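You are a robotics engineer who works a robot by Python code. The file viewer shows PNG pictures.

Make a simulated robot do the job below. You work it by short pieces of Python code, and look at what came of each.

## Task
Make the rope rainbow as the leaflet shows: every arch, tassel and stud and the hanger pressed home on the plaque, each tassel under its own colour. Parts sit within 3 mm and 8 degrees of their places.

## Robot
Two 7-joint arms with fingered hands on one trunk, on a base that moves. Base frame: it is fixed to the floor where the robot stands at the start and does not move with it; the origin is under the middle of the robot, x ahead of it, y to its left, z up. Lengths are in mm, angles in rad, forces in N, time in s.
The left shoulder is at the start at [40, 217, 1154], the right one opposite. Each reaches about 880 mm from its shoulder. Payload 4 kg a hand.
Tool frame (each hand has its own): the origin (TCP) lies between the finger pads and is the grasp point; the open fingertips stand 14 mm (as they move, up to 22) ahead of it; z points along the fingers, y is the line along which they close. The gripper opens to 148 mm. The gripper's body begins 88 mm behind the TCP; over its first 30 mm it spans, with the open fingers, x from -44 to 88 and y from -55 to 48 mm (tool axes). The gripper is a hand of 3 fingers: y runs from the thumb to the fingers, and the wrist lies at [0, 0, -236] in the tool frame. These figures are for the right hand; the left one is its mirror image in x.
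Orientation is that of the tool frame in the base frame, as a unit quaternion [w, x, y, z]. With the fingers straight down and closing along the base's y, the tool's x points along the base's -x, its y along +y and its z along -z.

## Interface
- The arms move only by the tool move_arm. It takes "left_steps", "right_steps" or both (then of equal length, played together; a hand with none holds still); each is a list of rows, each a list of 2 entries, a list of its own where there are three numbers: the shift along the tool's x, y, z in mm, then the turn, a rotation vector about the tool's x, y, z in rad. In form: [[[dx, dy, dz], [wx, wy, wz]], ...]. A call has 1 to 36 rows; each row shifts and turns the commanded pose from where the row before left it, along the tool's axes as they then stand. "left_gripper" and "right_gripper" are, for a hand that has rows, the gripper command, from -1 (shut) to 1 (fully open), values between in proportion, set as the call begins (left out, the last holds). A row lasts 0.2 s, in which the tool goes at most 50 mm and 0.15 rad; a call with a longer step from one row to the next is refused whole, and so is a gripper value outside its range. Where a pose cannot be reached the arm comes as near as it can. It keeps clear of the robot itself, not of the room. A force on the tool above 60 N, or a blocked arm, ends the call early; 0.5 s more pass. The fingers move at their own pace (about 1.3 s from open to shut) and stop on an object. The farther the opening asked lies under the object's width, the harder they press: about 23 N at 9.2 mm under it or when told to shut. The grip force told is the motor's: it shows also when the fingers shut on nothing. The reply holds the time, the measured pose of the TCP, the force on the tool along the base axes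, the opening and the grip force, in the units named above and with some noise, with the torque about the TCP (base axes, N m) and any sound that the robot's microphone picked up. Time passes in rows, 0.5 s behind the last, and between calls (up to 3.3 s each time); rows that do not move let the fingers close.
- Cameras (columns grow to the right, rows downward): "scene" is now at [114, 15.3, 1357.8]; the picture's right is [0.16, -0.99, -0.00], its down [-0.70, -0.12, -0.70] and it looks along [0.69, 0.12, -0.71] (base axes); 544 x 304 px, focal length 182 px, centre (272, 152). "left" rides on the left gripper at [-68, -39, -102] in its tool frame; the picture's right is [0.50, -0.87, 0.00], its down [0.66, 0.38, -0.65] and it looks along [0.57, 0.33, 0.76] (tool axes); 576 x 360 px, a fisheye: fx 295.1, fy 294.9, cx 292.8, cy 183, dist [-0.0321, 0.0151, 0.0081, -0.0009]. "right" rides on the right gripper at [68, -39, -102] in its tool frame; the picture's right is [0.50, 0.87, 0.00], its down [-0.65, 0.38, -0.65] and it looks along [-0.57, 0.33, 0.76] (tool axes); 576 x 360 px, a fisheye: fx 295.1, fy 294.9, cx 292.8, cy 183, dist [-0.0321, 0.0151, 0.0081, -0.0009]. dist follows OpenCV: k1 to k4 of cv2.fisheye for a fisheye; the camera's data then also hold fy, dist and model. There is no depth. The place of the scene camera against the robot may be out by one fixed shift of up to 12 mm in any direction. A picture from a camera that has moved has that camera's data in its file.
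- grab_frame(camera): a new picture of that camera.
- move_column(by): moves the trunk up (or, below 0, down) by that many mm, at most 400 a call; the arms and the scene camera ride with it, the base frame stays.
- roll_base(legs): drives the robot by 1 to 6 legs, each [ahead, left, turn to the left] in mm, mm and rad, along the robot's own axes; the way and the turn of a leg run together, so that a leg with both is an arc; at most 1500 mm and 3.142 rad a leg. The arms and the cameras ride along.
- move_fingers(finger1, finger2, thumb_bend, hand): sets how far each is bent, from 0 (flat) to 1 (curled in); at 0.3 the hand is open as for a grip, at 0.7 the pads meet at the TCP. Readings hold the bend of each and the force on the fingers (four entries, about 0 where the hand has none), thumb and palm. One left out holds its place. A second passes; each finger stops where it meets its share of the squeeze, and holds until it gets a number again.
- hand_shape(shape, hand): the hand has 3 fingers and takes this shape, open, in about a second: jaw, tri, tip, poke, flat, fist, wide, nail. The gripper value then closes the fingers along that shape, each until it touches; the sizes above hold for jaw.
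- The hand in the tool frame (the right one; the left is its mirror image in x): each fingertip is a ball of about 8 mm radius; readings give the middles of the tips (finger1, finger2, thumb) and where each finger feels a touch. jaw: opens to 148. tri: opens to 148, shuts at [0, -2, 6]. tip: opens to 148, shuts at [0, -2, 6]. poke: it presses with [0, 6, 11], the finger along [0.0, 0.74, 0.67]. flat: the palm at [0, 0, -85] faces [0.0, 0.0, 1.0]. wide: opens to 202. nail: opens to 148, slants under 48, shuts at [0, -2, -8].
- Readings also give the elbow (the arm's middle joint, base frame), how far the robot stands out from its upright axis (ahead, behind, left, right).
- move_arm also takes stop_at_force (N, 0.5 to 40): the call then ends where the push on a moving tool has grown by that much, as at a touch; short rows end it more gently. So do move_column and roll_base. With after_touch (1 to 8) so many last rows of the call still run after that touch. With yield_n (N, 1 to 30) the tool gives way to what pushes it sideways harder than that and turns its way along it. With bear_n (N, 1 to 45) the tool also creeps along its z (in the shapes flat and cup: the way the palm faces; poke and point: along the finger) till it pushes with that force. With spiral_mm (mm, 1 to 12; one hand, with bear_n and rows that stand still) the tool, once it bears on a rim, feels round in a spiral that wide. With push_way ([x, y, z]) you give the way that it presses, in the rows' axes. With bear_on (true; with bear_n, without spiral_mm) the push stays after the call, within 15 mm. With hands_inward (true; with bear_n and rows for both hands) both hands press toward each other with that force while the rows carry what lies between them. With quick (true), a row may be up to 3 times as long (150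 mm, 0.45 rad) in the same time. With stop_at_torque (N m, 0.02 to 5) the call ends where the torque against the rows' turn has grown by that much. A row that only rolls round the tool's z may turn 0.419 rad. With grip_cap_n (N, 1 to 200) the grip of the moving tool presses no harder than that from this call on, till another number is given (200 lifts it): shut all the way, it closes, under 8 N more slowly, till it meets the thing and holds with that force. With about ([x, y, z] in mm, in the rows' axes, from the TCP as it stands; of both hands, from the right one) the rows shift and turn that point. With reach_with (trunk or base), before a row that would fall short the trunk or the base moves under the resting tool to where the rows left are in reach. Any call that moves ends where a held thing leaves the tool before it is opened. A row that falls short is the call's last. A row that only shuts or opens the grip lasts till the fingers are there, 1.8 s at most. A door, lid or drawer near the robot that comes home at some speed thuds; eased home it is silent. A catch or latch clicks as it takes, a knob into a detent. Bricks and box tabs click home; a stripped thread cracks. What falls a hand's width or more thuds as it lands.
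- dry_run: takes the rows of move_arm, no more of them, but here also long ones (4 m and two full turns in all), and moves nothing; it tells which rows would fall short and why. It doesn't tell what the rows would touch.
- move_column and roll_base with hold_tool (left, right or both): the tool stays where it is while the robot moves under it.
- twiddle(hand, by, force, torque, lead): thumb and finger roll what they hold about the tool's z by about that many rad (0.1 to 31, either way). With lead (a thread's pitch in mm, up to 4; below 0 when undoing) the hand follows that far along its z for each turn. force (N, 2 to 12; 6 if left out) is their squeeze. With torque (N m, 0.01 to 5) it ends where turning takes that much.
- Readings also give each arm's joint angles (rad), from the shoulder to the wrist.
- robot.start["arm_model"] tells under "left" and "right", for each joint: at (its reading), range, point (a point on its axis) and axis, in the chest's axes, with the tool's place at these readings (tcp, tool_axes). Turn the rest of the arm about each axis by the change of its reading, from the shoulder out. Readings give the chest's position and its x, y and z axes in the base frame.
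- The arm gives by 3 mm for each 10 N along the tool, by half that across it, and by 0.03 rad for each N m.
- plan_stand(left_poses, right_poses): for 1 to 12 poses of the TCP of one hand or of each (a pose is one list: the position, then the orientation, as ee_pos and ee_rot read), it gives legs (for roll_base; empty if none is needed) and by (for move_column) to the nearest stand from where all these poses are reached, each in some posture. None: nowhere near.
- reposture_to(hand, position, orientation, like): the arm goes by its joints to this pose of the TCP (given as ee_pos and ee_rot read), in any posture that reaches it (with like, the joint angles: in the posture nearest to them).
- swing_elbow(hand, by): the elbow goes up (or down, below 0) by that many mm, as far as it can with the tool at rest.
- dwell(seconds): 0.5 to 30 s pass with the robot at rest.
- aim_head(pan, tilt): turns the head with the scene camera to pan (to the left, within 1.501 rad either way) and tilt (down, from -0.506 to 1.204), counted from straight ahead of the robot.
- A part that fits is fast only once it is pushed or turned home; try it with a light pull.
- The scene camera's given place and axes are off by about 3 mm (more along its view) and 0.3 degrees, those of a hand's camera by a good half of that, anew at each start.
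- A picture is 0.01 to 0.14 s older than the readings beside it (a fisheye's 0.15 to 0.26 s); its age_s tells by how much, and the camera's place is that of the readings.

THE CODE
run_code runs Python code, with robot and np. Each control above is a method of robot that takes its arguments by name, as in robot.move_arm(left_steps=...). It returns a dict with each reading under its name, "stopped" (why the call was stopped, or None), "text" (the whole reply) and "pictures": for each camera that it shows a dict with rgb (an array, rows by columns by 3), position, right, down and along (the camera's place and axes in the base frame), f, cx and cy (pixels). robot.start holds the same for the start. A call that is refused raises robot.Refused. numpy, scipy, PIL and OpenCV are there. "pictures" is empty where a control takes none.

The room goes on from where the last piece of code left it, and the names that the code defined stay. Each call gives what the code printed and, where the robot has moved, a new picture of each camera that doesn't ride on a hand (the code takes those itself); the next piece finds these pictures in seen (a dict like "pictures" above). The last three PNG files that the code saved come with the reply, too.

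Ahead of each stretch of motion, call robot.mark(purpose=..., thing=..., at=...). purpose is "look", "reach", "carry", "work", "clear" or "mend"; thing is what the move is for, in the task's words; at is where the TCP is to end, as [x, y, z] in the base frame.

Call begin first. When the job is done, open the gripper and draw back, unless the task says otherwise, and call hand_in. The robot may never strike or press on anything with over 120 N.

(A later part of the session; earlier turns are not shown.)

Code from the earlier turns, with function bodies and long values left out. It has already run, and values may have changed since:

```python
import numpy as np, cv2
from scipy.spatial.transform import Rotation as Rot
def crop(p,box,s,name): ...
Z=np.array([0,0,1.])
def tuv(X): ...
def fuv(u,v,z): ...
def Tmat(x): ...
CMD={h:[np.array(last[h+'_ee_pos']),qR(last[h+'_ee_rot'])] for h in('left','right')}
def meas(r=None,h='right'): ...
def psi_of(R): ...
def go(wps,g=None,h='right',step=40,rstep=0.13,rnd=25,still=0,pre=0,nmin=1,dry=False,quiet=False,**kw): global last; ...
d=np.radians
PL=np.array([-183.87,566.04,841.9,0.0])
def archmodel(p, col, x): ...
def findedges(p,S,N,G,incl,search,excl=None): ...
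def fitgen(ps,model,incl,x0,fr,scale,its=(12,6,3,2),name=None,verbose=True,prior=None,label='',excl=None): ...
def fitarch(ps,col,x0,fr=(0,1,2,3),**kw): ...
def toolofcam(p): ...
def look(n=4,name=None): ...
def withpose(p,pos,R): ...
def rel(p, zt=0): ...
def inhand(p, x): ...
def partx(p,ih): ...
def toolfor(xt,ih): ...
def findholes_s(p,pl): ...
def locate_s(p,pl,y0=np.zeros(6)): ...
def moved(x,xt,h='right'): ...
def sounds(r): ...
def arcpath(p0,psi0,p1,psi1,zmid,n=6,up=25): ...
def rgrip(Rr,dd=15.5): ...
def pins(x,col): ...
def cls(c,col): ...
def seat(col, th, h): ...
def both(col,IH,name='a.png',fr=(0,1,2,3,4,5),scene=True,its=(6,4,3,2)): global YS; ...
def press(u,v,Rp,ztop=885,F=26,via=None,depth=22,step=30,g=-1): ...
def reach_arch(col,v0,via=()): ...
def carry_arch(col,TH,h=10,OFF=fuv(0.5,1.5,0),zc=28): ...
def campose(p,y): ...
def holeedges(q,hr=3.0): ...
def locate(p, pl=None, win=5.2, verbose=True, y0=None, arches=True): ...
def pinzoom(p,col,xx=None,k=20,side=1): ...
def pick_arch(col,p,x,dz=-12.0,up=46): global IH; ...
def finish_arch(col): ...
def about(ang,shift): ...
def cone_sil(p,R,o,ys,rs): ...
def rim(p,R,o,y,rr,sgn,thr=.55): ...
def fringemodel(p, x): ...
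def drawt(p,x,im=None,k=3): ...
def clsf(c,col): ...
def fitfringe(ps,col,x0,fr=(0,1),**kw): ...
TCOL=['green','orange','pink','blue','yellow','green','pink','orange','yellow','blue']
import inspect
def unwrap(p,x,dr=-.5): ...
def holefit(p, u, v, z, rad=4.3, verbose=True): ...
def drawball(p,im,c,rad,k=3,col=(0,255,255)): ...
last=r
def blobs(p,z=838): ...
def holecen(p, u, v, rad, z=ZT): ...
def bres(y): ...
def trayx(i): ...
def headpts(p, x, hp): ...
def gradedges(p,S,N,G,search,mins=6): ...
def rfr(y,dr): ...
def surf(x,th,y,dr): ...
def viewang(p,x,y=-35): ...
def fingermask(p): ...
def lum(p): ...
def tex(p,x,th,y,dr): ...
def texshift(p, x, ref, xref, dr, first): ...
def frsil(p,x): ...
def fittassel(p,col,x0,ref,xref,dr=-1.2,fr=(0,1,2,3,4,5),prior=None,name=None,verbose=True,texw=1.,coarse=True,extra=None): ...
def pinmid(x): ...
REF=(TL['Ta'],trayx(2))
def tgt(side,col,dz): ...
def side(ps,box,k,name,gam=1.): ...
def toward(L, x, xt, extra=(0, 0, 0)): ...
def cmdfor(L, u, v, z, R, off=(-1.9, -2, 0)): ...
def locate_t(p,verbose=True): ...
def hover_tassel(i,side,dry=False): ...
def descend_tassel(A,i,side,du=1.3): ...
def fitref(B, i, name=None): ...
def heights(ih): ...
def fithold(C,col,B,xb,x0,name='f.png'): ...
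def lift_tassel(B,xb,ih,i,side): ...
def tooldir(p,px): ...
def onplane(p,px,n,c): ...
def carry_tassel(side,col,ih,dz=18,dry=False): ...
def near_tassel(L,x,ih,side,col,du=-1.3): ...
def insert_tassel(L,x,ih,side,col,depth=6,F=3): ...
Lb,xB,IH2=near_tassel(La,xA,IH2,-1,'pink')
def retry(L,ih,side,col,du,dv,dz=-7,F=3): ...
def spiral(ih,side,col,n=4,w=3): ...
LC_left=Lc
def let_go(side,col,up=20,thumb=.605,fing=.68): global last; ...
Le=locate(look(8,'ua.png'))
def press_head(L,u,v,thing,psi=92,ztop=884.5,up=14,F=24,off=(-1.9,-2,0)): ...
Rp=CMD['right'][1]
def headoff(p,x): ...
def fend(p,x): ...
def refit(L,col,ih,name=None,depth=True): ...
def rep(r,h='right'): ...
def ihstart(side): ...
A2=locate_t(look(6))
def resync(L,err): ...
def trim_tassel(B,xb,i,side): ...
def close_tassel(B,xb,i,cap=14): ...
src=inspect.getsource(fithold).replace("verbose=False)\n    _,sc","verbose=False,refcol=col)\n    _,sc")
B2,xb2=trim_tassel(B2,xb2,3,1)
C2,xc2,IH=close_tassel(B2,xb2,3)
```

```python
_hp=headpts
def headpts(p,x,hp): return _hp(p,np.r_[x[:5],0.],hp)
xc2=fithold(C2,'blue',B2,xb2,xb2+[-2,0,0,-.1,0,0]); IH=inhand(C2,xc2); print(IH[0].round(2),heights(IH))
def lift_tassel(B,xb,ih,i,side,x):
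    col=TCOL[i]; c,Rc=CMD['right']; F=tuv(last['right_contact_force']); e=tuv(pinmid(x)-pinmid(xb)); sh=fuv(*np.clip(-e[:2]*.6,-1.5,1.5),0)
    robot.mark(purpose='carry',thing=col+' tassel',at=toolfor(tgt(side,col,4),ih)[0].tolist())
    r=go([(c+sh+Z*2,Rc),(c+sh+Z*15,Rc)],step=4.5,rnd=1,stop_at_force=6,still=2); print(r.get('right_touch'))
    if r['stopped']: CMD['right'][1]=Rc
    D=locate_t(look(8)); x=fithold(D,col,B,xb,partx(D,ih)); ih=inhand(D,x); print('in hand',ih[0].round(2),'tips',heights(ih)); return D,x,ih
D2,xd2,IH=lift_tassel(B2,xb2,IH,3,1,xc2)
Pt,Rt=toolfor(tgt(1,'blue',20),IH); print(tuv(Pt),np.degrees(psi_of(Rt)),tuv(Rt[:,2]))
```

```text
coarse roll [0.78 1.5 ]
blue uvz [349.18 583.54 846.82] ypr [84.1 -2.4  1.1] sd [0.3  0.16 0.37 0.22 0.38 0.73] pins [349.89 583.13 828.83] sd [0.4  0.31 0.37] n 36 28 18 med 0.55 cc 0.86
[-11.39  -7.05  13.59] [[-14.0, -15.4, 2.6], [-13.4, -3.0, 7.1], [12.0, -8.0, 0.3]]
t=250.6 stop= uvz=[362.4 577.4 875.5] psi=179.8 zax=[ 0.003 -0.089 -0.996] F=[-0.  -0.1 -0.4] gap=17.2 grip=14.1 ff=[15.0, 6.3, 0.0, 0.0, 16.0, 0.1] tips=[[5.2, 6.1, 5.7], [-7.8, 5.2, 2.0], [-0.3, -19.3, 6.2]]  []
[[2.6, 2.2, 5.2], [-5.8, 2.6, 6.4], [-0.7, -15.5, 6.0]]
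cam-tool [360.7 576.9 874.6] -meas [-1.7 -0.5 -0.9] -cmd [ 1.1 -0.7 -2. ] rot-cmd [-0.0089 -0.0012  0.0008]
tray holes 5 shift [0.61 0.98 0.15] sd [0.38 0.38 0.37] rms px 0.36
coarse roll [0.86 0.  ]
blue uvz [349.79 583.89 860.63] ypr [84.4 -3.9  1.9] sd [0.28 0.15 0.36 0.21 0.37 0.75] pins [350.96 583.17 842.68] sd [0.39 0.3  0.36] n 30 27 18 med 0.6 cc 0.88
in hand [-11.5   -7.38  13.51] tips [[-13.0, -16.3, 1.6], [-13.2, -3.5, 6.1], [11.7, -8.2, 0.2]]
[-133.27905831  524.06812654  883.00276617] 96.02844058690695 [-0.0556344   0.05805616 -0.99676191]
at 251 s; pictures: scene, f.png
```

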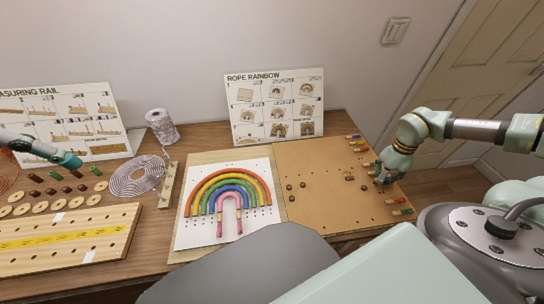

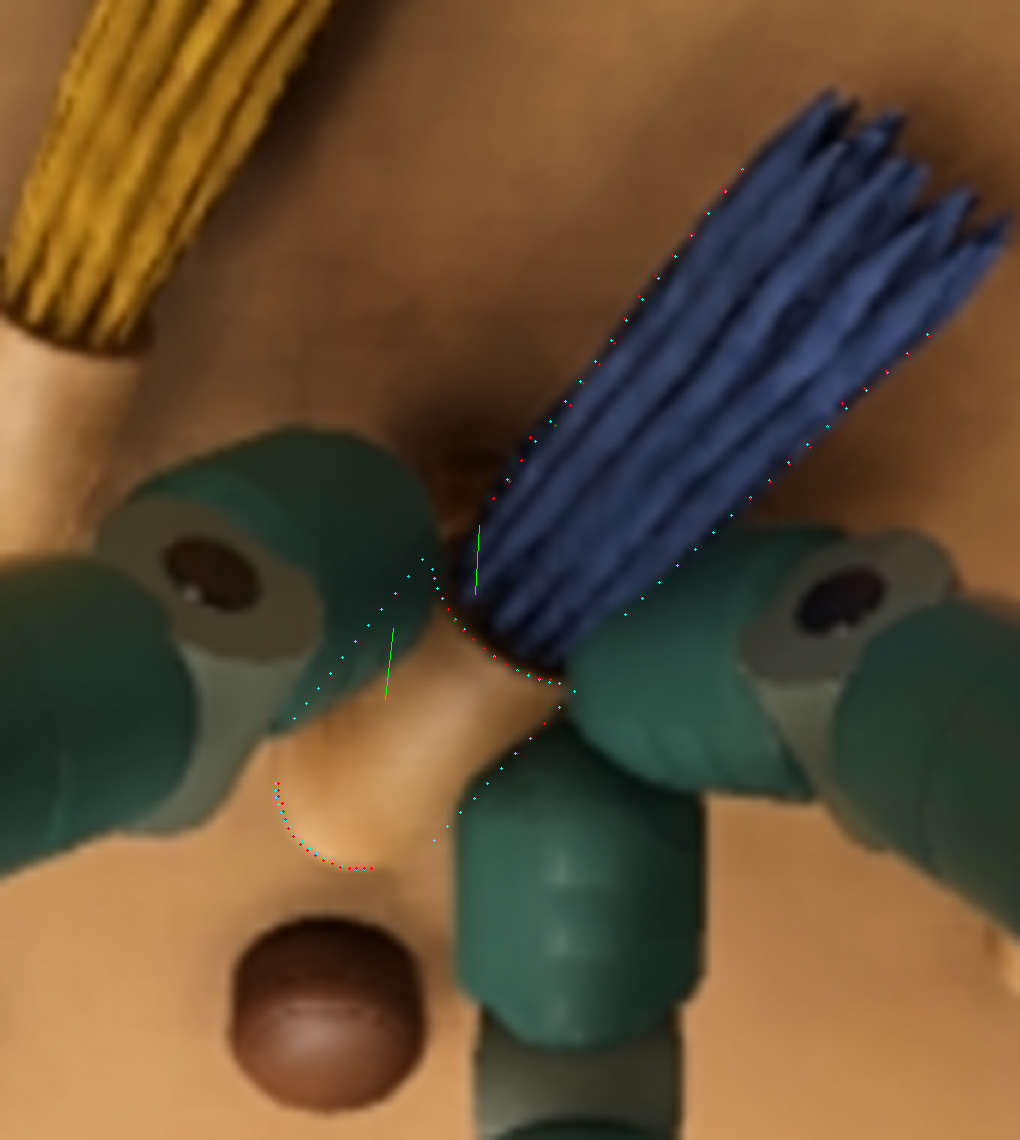

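```python
carry_tassel(1,'blue',IH,dry=True)
La,xA,IH2=carry_tassel(1,'blue',IH); print('target',tuv(pinmid(tgt(1,'blue',10))))
Lb,xB,IH2=near_tassel(La,xA,IH2,1,'blue',du=-1.7); crop(Lb,(0,0,576,360),3,'ua.png')
```

```text
15 every row is in reach
right fingertips at the last pose, as now bent (base frame): [[450.0, 288.0, 877.0], [462.0, 292.0, 881.0], [465.0, 266.0, 875.0]]
t=255.3 stop= uvz=[-130.   519.4  883. ] psi=96.2 zax=[-0.055  0.048 -0.997] F=[-0.1  1.1 -0.5] gap=16.8 grip=13.9 ff=[14.5, 6.0, 0.0, 0.1, 16.3, 0.0] tips=[[3.6, 5.3, 5.1], [-7.8, 5.2, 2.0], [-0.3, -19.3, 6.2]]  []
cam-tool [-128.9  520.3  882.5] -meas [ 1.1  0.9 -0.5] -cmd [ 3.9 -2.3  0.5] rot-cmd [-0.0087 -0.0005  0.0047]
locate holes 7 arch pts [107, 140, 132, 97, 166] shift [-1.48  1.1   0.01] rot [0.0004 0.0028 0.0008] sd [0.15 0.18 0.26] med px 0.12
blue uvz [-125.52  536.04  867.19] ypr [-0.2 -0.5  0.1] change [-0.14  1.76 -2.32] -0.47 edges [(1, np.float64(1.12)), (11, np.float64(-0.05)), (18, np.float64(-0.15))]
target [-127.87  537.04  841.9 ]
t=256.4 stop= uvz=[-134.3  522.6  876.7] psi=96.2 zax=[-0.052  0.058 -0.997] F=[-0.  -0.4  1.3] gap=16.8 grip=14.1 ff=[14.7, 6.0, 0.0, 0.0, 16.3, 0.1] tips=[[3.6, 5.3, 5.1], [-7.8, 5.2, 2.0], [-0.3, -19.3, 6.2]]  []
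cam-tool [-134.3  523.5  877.1] -meas [0.  0.9 0.4] -cmd [ 2.6  0.  -0.1] rot-cmd [-0.0085  0.0005  0.0011]
locate holes 8 arch pts [110, 144, 129, 94, 171] shift [0.64 0.2  0.72] rot [-0.0007  0.0013  0.0017] sd [0.14 0.16 0.23] med px 0.11
blue uvz [-128.62  538.03  862.79] ypr [ 0. -0. -0.] change [ 0.03 -0.25  0.41] 0.18 edges [(1, np.float64(1.11)), (11, np.float64(-0.13)), (18, np.float64(-0.04))]
  off [-0.74  0.97  2.89]
at 256 s; pictures: scene, f.png, ua.png
```

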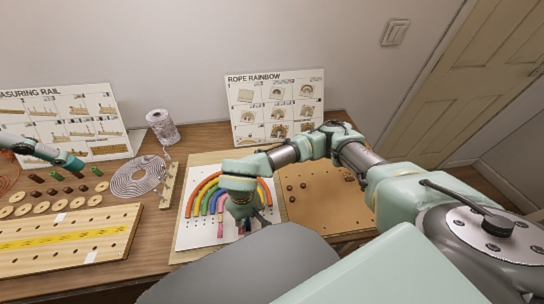

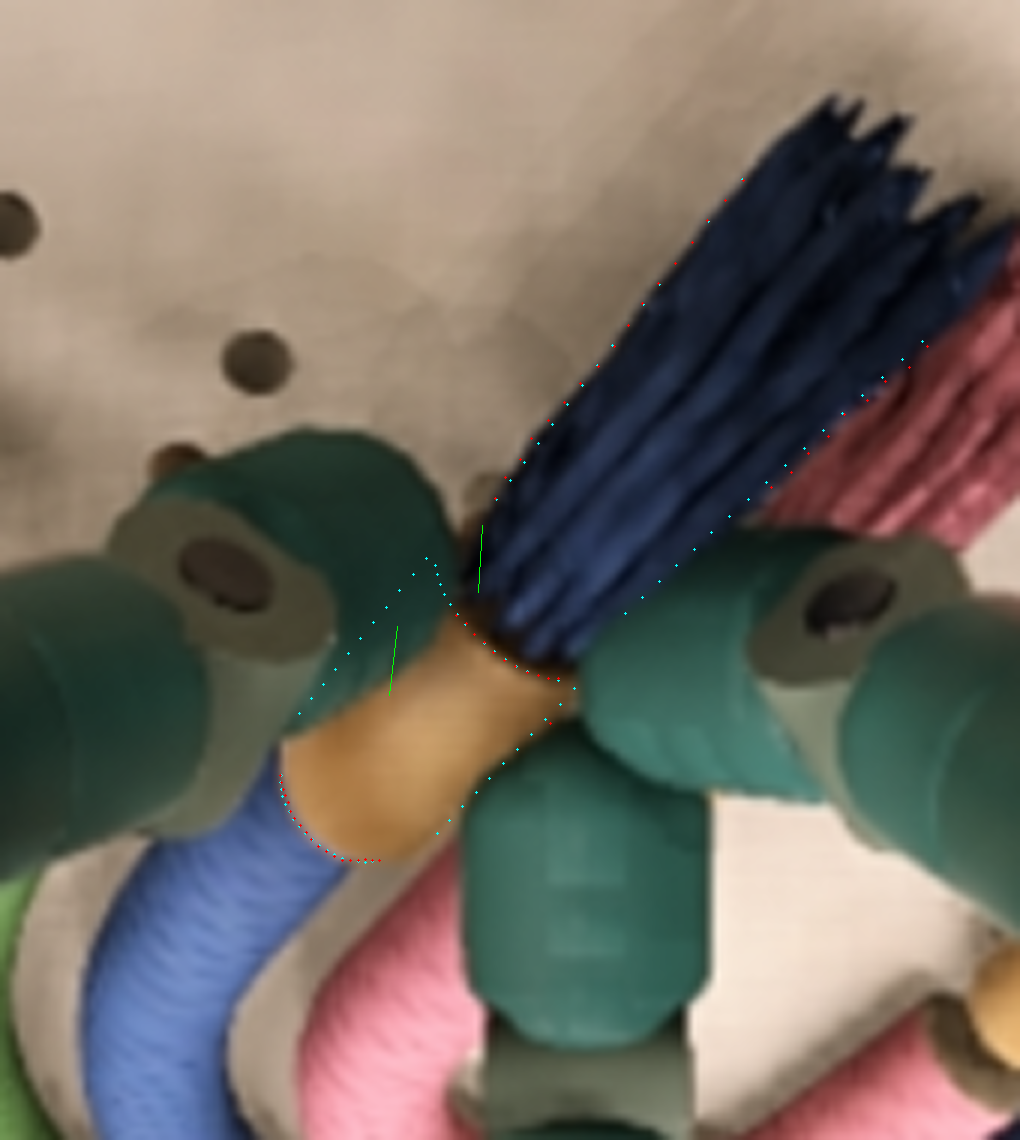

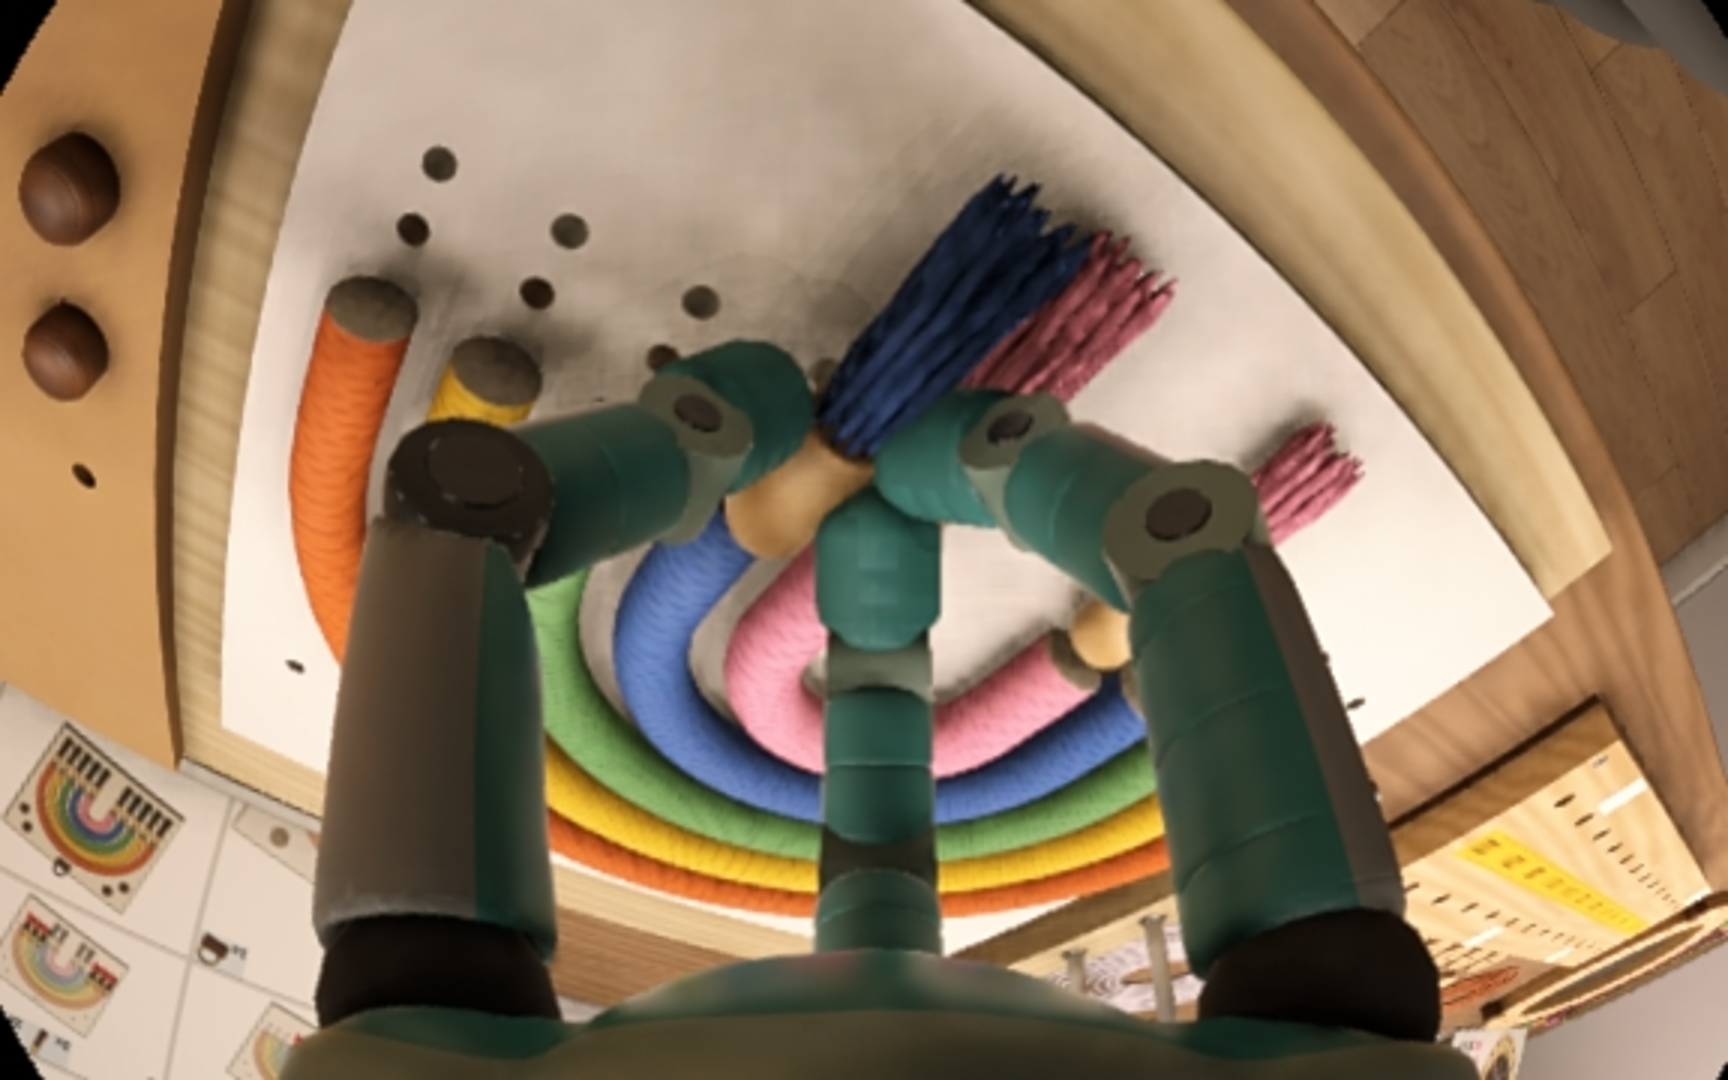

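```python
Lc,xC,IH2=insert_tassel(Lb,xB,IH2,1,'blue',depth=4.8); print(heights(IH2))
```

```text
t=258.4 stop= uvz=[-134.9  521.   868.6] psi=96.2 zax=[-0.052  0.058 -0.997] F=[-0.4  1.  -0.1] gap=17.0 grip=14.5 ff=[15.2, 6.8, 0.1, 0.0, 17.2, 0.0] tips=[[3.6, 5.3, 5.1], [-8.4, 5.7, 2.5], [-0.3, -19.3, 6.2]]  []
cam-tool [-132.2  522.7  869.5] -meas [2.7 1.7 0.9] -cmd [ 3.9  0.3 -0. ] rot-cmd [-0.0087 -0.0008 -0.0002]
locate holes 7 arch pts [109, 154, 133, 78, 175] shift [-0.57  0.89 -0.13] rot [-0.0001  0.0028  0.0032] sd [0.14 0.17 0.24] med px 0.13
blue uvz [-128.03  538.04  854.78] ypr [-0.  0.  0.] change [-0.05  0.1   0.3 ] -0.06 edges [(2, np.float64(0.86)), (11, np.float64(0.11)), (19, np.float64(0.13))]
  off [-0.16  1.01 -5.12]
[[-12.1, -16.4, 3.8], [-13.6, -4.7, 7.2], [11.9, -9.7, 1.8]]
at 258 s; pictures: scene, f.png
```

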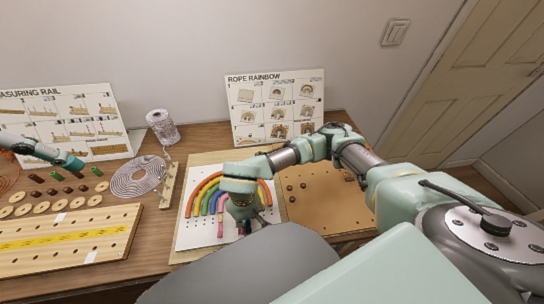

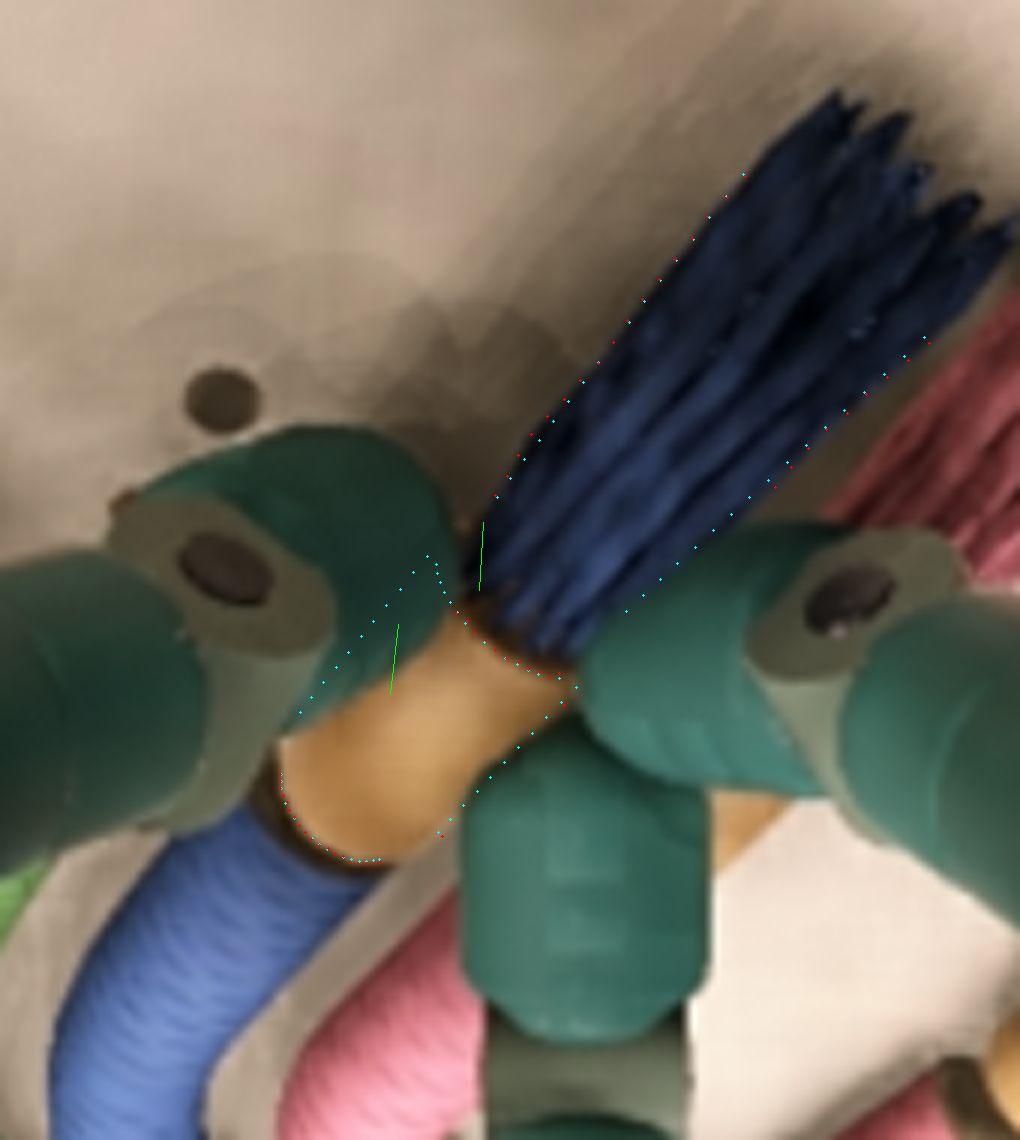

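```python
c,Rc=CMD['right']
r=go([(c+fuv(0,.6,-1.5),Rc)],step=1.5,stop_at_force=3); CMD['right'][1]=Rc
let_go(1,'blue',thumb=.605,fing=.688)
Le=locate(look(6,'ua.png')); x=refit(Le,'blue',inhand(Le,tgt(1,'blue',3)),'f.png',depth=False)
```

```text
t=259.3 stop= uvz=[-132.3  523.2  867.3] psi=96.2 zax=[-0.052  0.058 -0.997] F=[-0.2 -0.9  1.5] gap=17.3 grip=13.7 ff=[17.0, 6.9, 0.0, 0.0, 17.4, 0.0] tips=[[3.6, 5.3, 5.1], [-8.4, 5.7, 2.5], [-0.3, -19.3, 6.2]]  []
t=260.6 stop= uvz=[-132.6  523.3  867. ] psi=96.2 zax=[-0.053  0.056 -0.997] F=[ 0.6  0.  -0.5] gap=17.4 grip=0.2 ff=[0.3, 0.1, 0.0, 0.1, 0.0, 0.0] tips=[[5.9, 6.9, 5.7], [-12.1, 7.1, 2.1], [0.1, -25.5, 5.8]] SOUND ['heard: pop'] []
cam-tool [-133.   522.9  867.3] -meas [-0.4 -0.4  0.3] -cmd [ 3.1 -0.1 -0.7] rot-cmd [-0.0107 -0.0013  0.0005]
locate holes 6 arch pts [109, 165, 147, 86, 141] shift [0.87 0.78 1.32] rot [0.0006 0.0031 0.0033] sd [0.15 0.2  0.27] med px 0.13
blue uvz [-126.77  534.37  852.9 ] ypr [1.8 0.  0. ] change [ 1.1  -2.67  0.  ] 1.76 edges [(9, np.float64(-0.11)), (16, np.float64(-0.36)), (19, np.float64(-0.43))]
at 261 s; pictures: scene, ua.png, f.png
```

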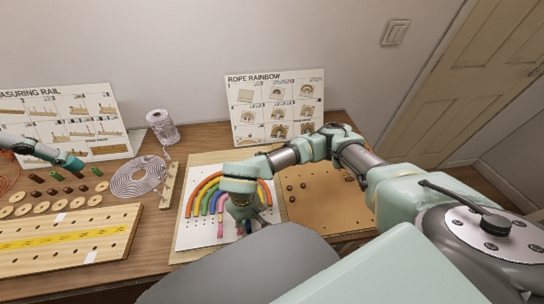

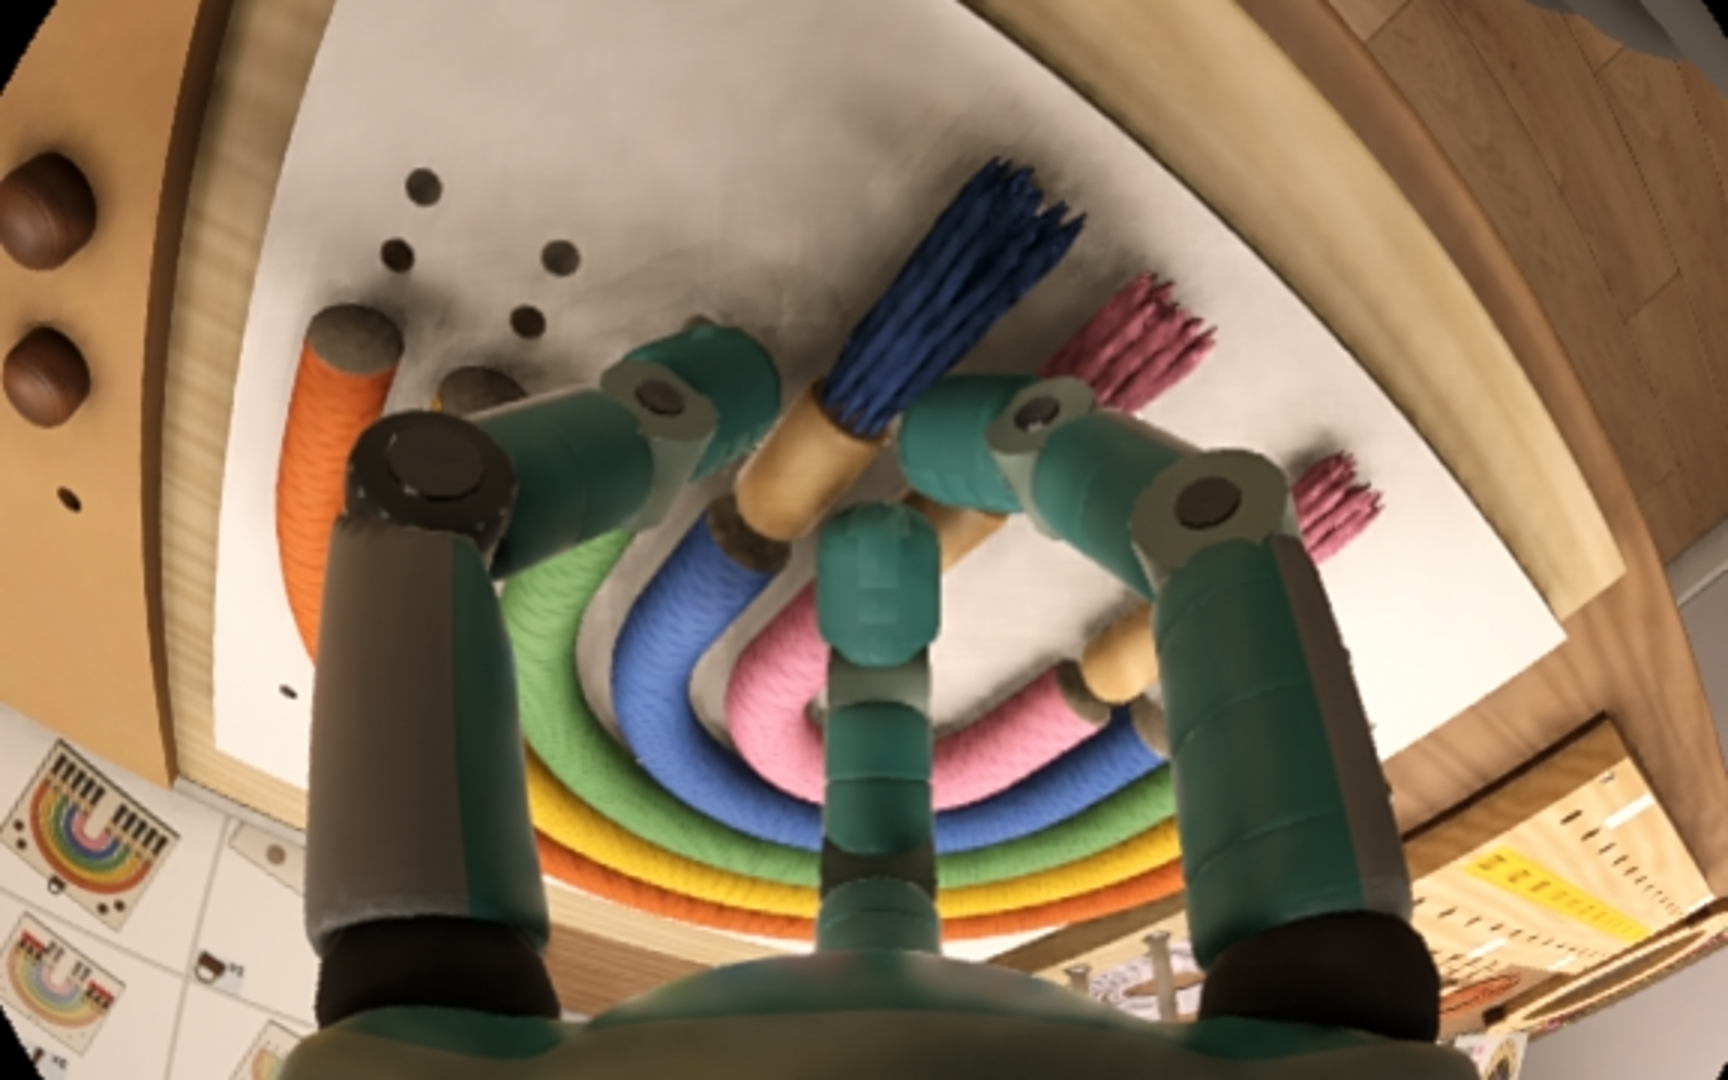

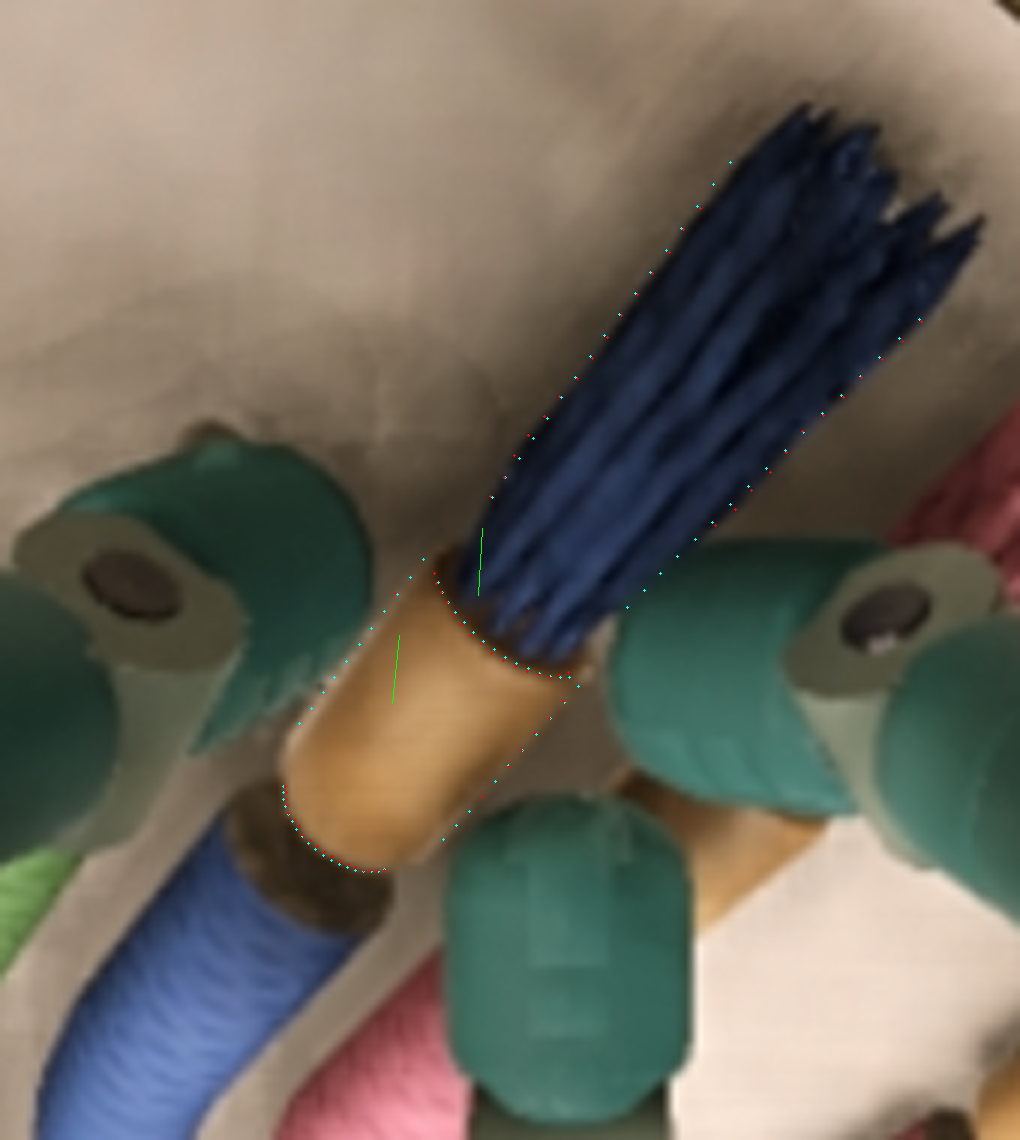

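```python
r=press_head(Le,PL[0]+56,PL[1]-29,'blue tassel',psi=94)
Lf=locate(look(4))
def press_next(L,u,v,thing,ztop=885,F=24,purpose='mend'):
    c,Rp=CMD['right']; P=cmdfor(L,u,v,ztop,Rp)
    robot.mark(purpose=purpose,thing=thing,at=(P-Z*7).tolist())
    r=go([(c+Z*9,Rp),(P+Z*1,Rp),(P,Rp)],step=14,rnd=6,quiet=True); s=sounds(r)
    r=go([(P-Z*20,Rp)],step=4.5,rnd=0,stop_at_force=F,quiet=True); CMD['right'][1]=Rp
    print('pressed at',tuv(meas()[0]).round(1),'F',tuv(r['right_contact_force']).round(1),bool(r['stopped']),s,sounds(r),'t',r['clock']); return r
r=press_next(Lf,PL[0]+30,PL[1]-29,'pink tassel')
Lf=locate(look(6,'ua.png'))
```

```text
pressed at [-132.1  534.7  876.6] F [-0.3 -0.4  2. ] True [] ['heard: snap'] t 263.9
cam-tool [-131.9  536.8  876.9] -meas [0.2 2.2 0.3] -cmd [0.2 2.2 0.3] rot-cmd [-0.0033 -0.0019  0.0002]
locate holes 12 arch pts [69, 113, 120, 114, 186] shift [ 0.64 -0.71  0.38] rot [0.0008 0.0037 0.0035] sd [0.12 0.18 0.22] med px 0.27
pressed at [-155.1  532.3  877.2] F [0.4 0.3 3.9] True [] ['heard: snap'] t 267.2
cam-tool [-156.2  534.3  876.3] -meas [-1.1  2.  -0.9] -cmd [-1.1  2.  -0.9] rot-cmd [0.0052 0.0054 0.0012]
locate holes 11 arch pts [99, 104, 102, 157, 213] shift [0.71 1.29 0.92] rot [-0.0015  0.0015  0.0036] sd [0.11 0.18 0.18] med px 0.21
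at 267 s; pictures: scene, ua.png
```

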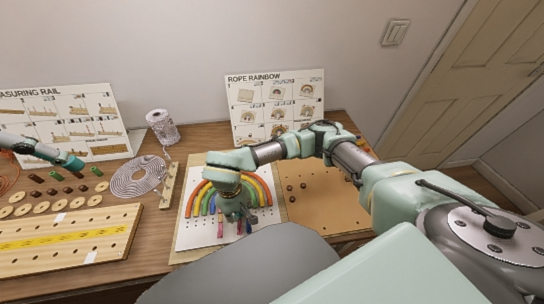

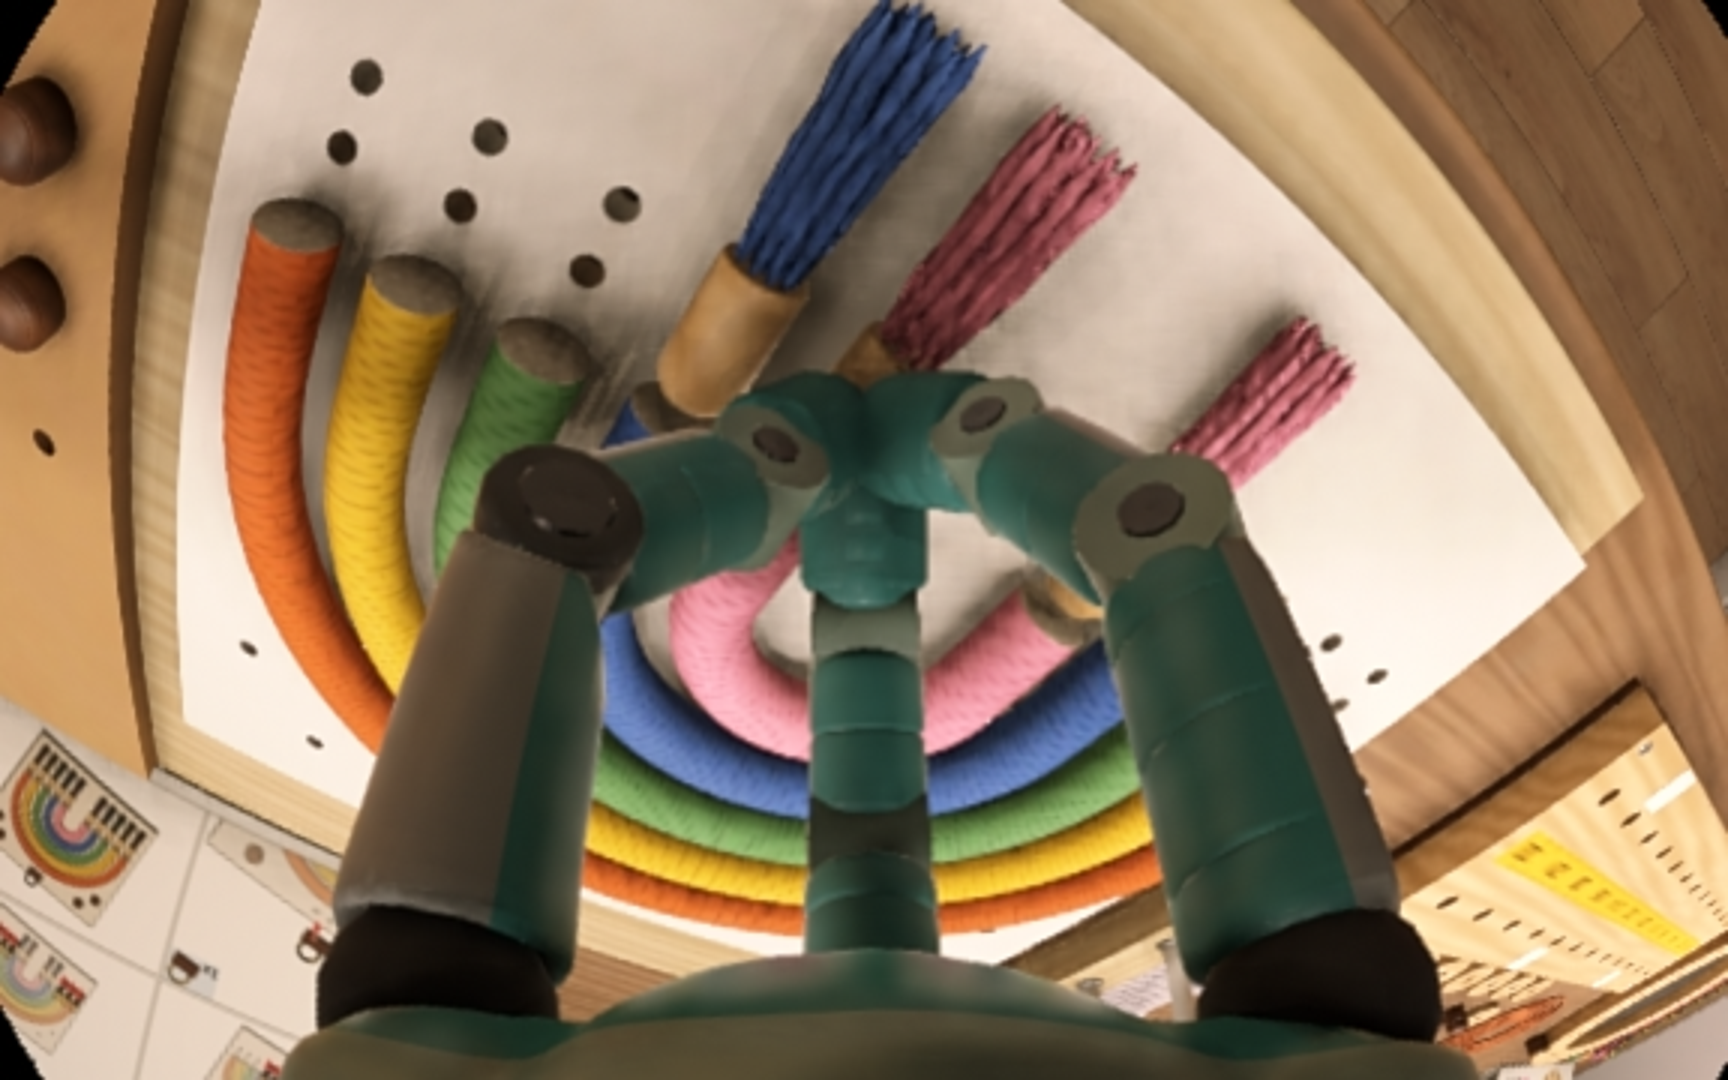

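```python
import inspect
print(hover_tassel(9,-1,dry=True))
```

```text
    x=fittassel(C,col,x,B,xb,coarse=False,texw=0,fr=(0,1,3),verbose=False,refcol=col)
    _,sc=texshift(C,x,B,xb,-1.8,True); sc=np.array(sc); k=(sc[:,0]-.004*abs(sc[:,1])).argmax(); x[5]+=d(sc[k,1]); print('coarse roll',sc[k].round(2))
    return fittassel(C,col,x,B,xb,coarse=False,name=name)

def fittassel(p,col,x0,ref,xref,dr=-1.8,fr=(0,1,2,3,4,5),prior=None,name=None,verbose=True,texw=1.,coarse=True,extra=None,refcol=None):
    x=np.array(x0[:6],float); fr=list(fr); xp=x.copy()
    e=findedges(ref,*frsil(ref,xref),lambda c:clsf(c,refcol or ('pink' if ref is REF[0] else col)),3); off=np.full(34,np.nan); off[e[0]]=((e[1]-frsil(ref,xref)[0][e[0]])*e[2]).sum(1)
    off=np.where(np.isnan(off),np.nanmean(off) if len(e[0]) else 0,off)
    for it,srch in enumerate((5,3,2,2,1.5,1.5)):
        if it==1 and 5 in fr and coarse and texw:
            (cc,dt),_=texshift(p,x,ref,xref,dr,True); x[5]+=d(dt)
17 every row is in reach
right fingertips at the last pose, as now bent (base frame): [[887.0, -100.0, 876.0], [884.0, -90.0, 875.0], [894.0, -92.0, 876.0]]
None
at 267 s; pictures: scene
```

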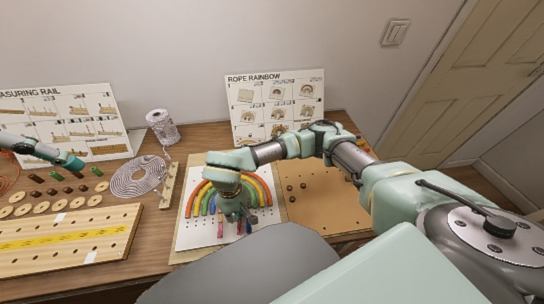

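```python
print(trayx(9), tuv(toolfor(trayx(9),ihstart(-1))[0]))
```

```text
[351.25       822.84       846.63128886   1.569051     0.           0.        ] [359.93567606 814.62540421 860.42438305]
at 267 s; pictures: none, as the robot has not moved
```

```python
r=hover_tassel(9,-1)
A=locate_t(look(6,'a.png'))
x=fitref(A,9,'f.png'); print(x-trayx(9))
```

```text
t=271.9 stop= uvz=[360.8 816.9 879.7] psi=179.8 zax=[-0.002  0.132 -0.991] F=[-0.2  0.3 -0.1] gap=35.1 grip=0.0 ff=[0.0, 0.0, 0.0, 0.0, 0.0, 0.1] tips=[[22.3, 11.8, 6.0], [-21.9, 11.5, 5.9], [0.3, -25.1, 5.7]]  []
cam-tool [360.1 815.2 879.6] -meas [-0.7 -1.7 -0.1] -cmd [-0.9  0.  -4.9] rot-cmd [-0.0083  0.0029 -0.0013]
tray holes 4 shift [1.39 1.16 1.12] sd [0.4  0.64 0.57] rms px 0.08
blue uvz [352.13 823.55 848.72] ypr [90.3  0.   0. ] sd [0.33 0.1  0.56 0.16 0.   0.  ] pins [352.13 823.55 830.72] sd [0.33 0.1  0.56] n 45 34 0 med 0.51 cc None
[0.88195867 0.71453945 2.09240528 0.00627973 0.         0.        ]
at 272 s; pictures: scene, a.png, f.png
```

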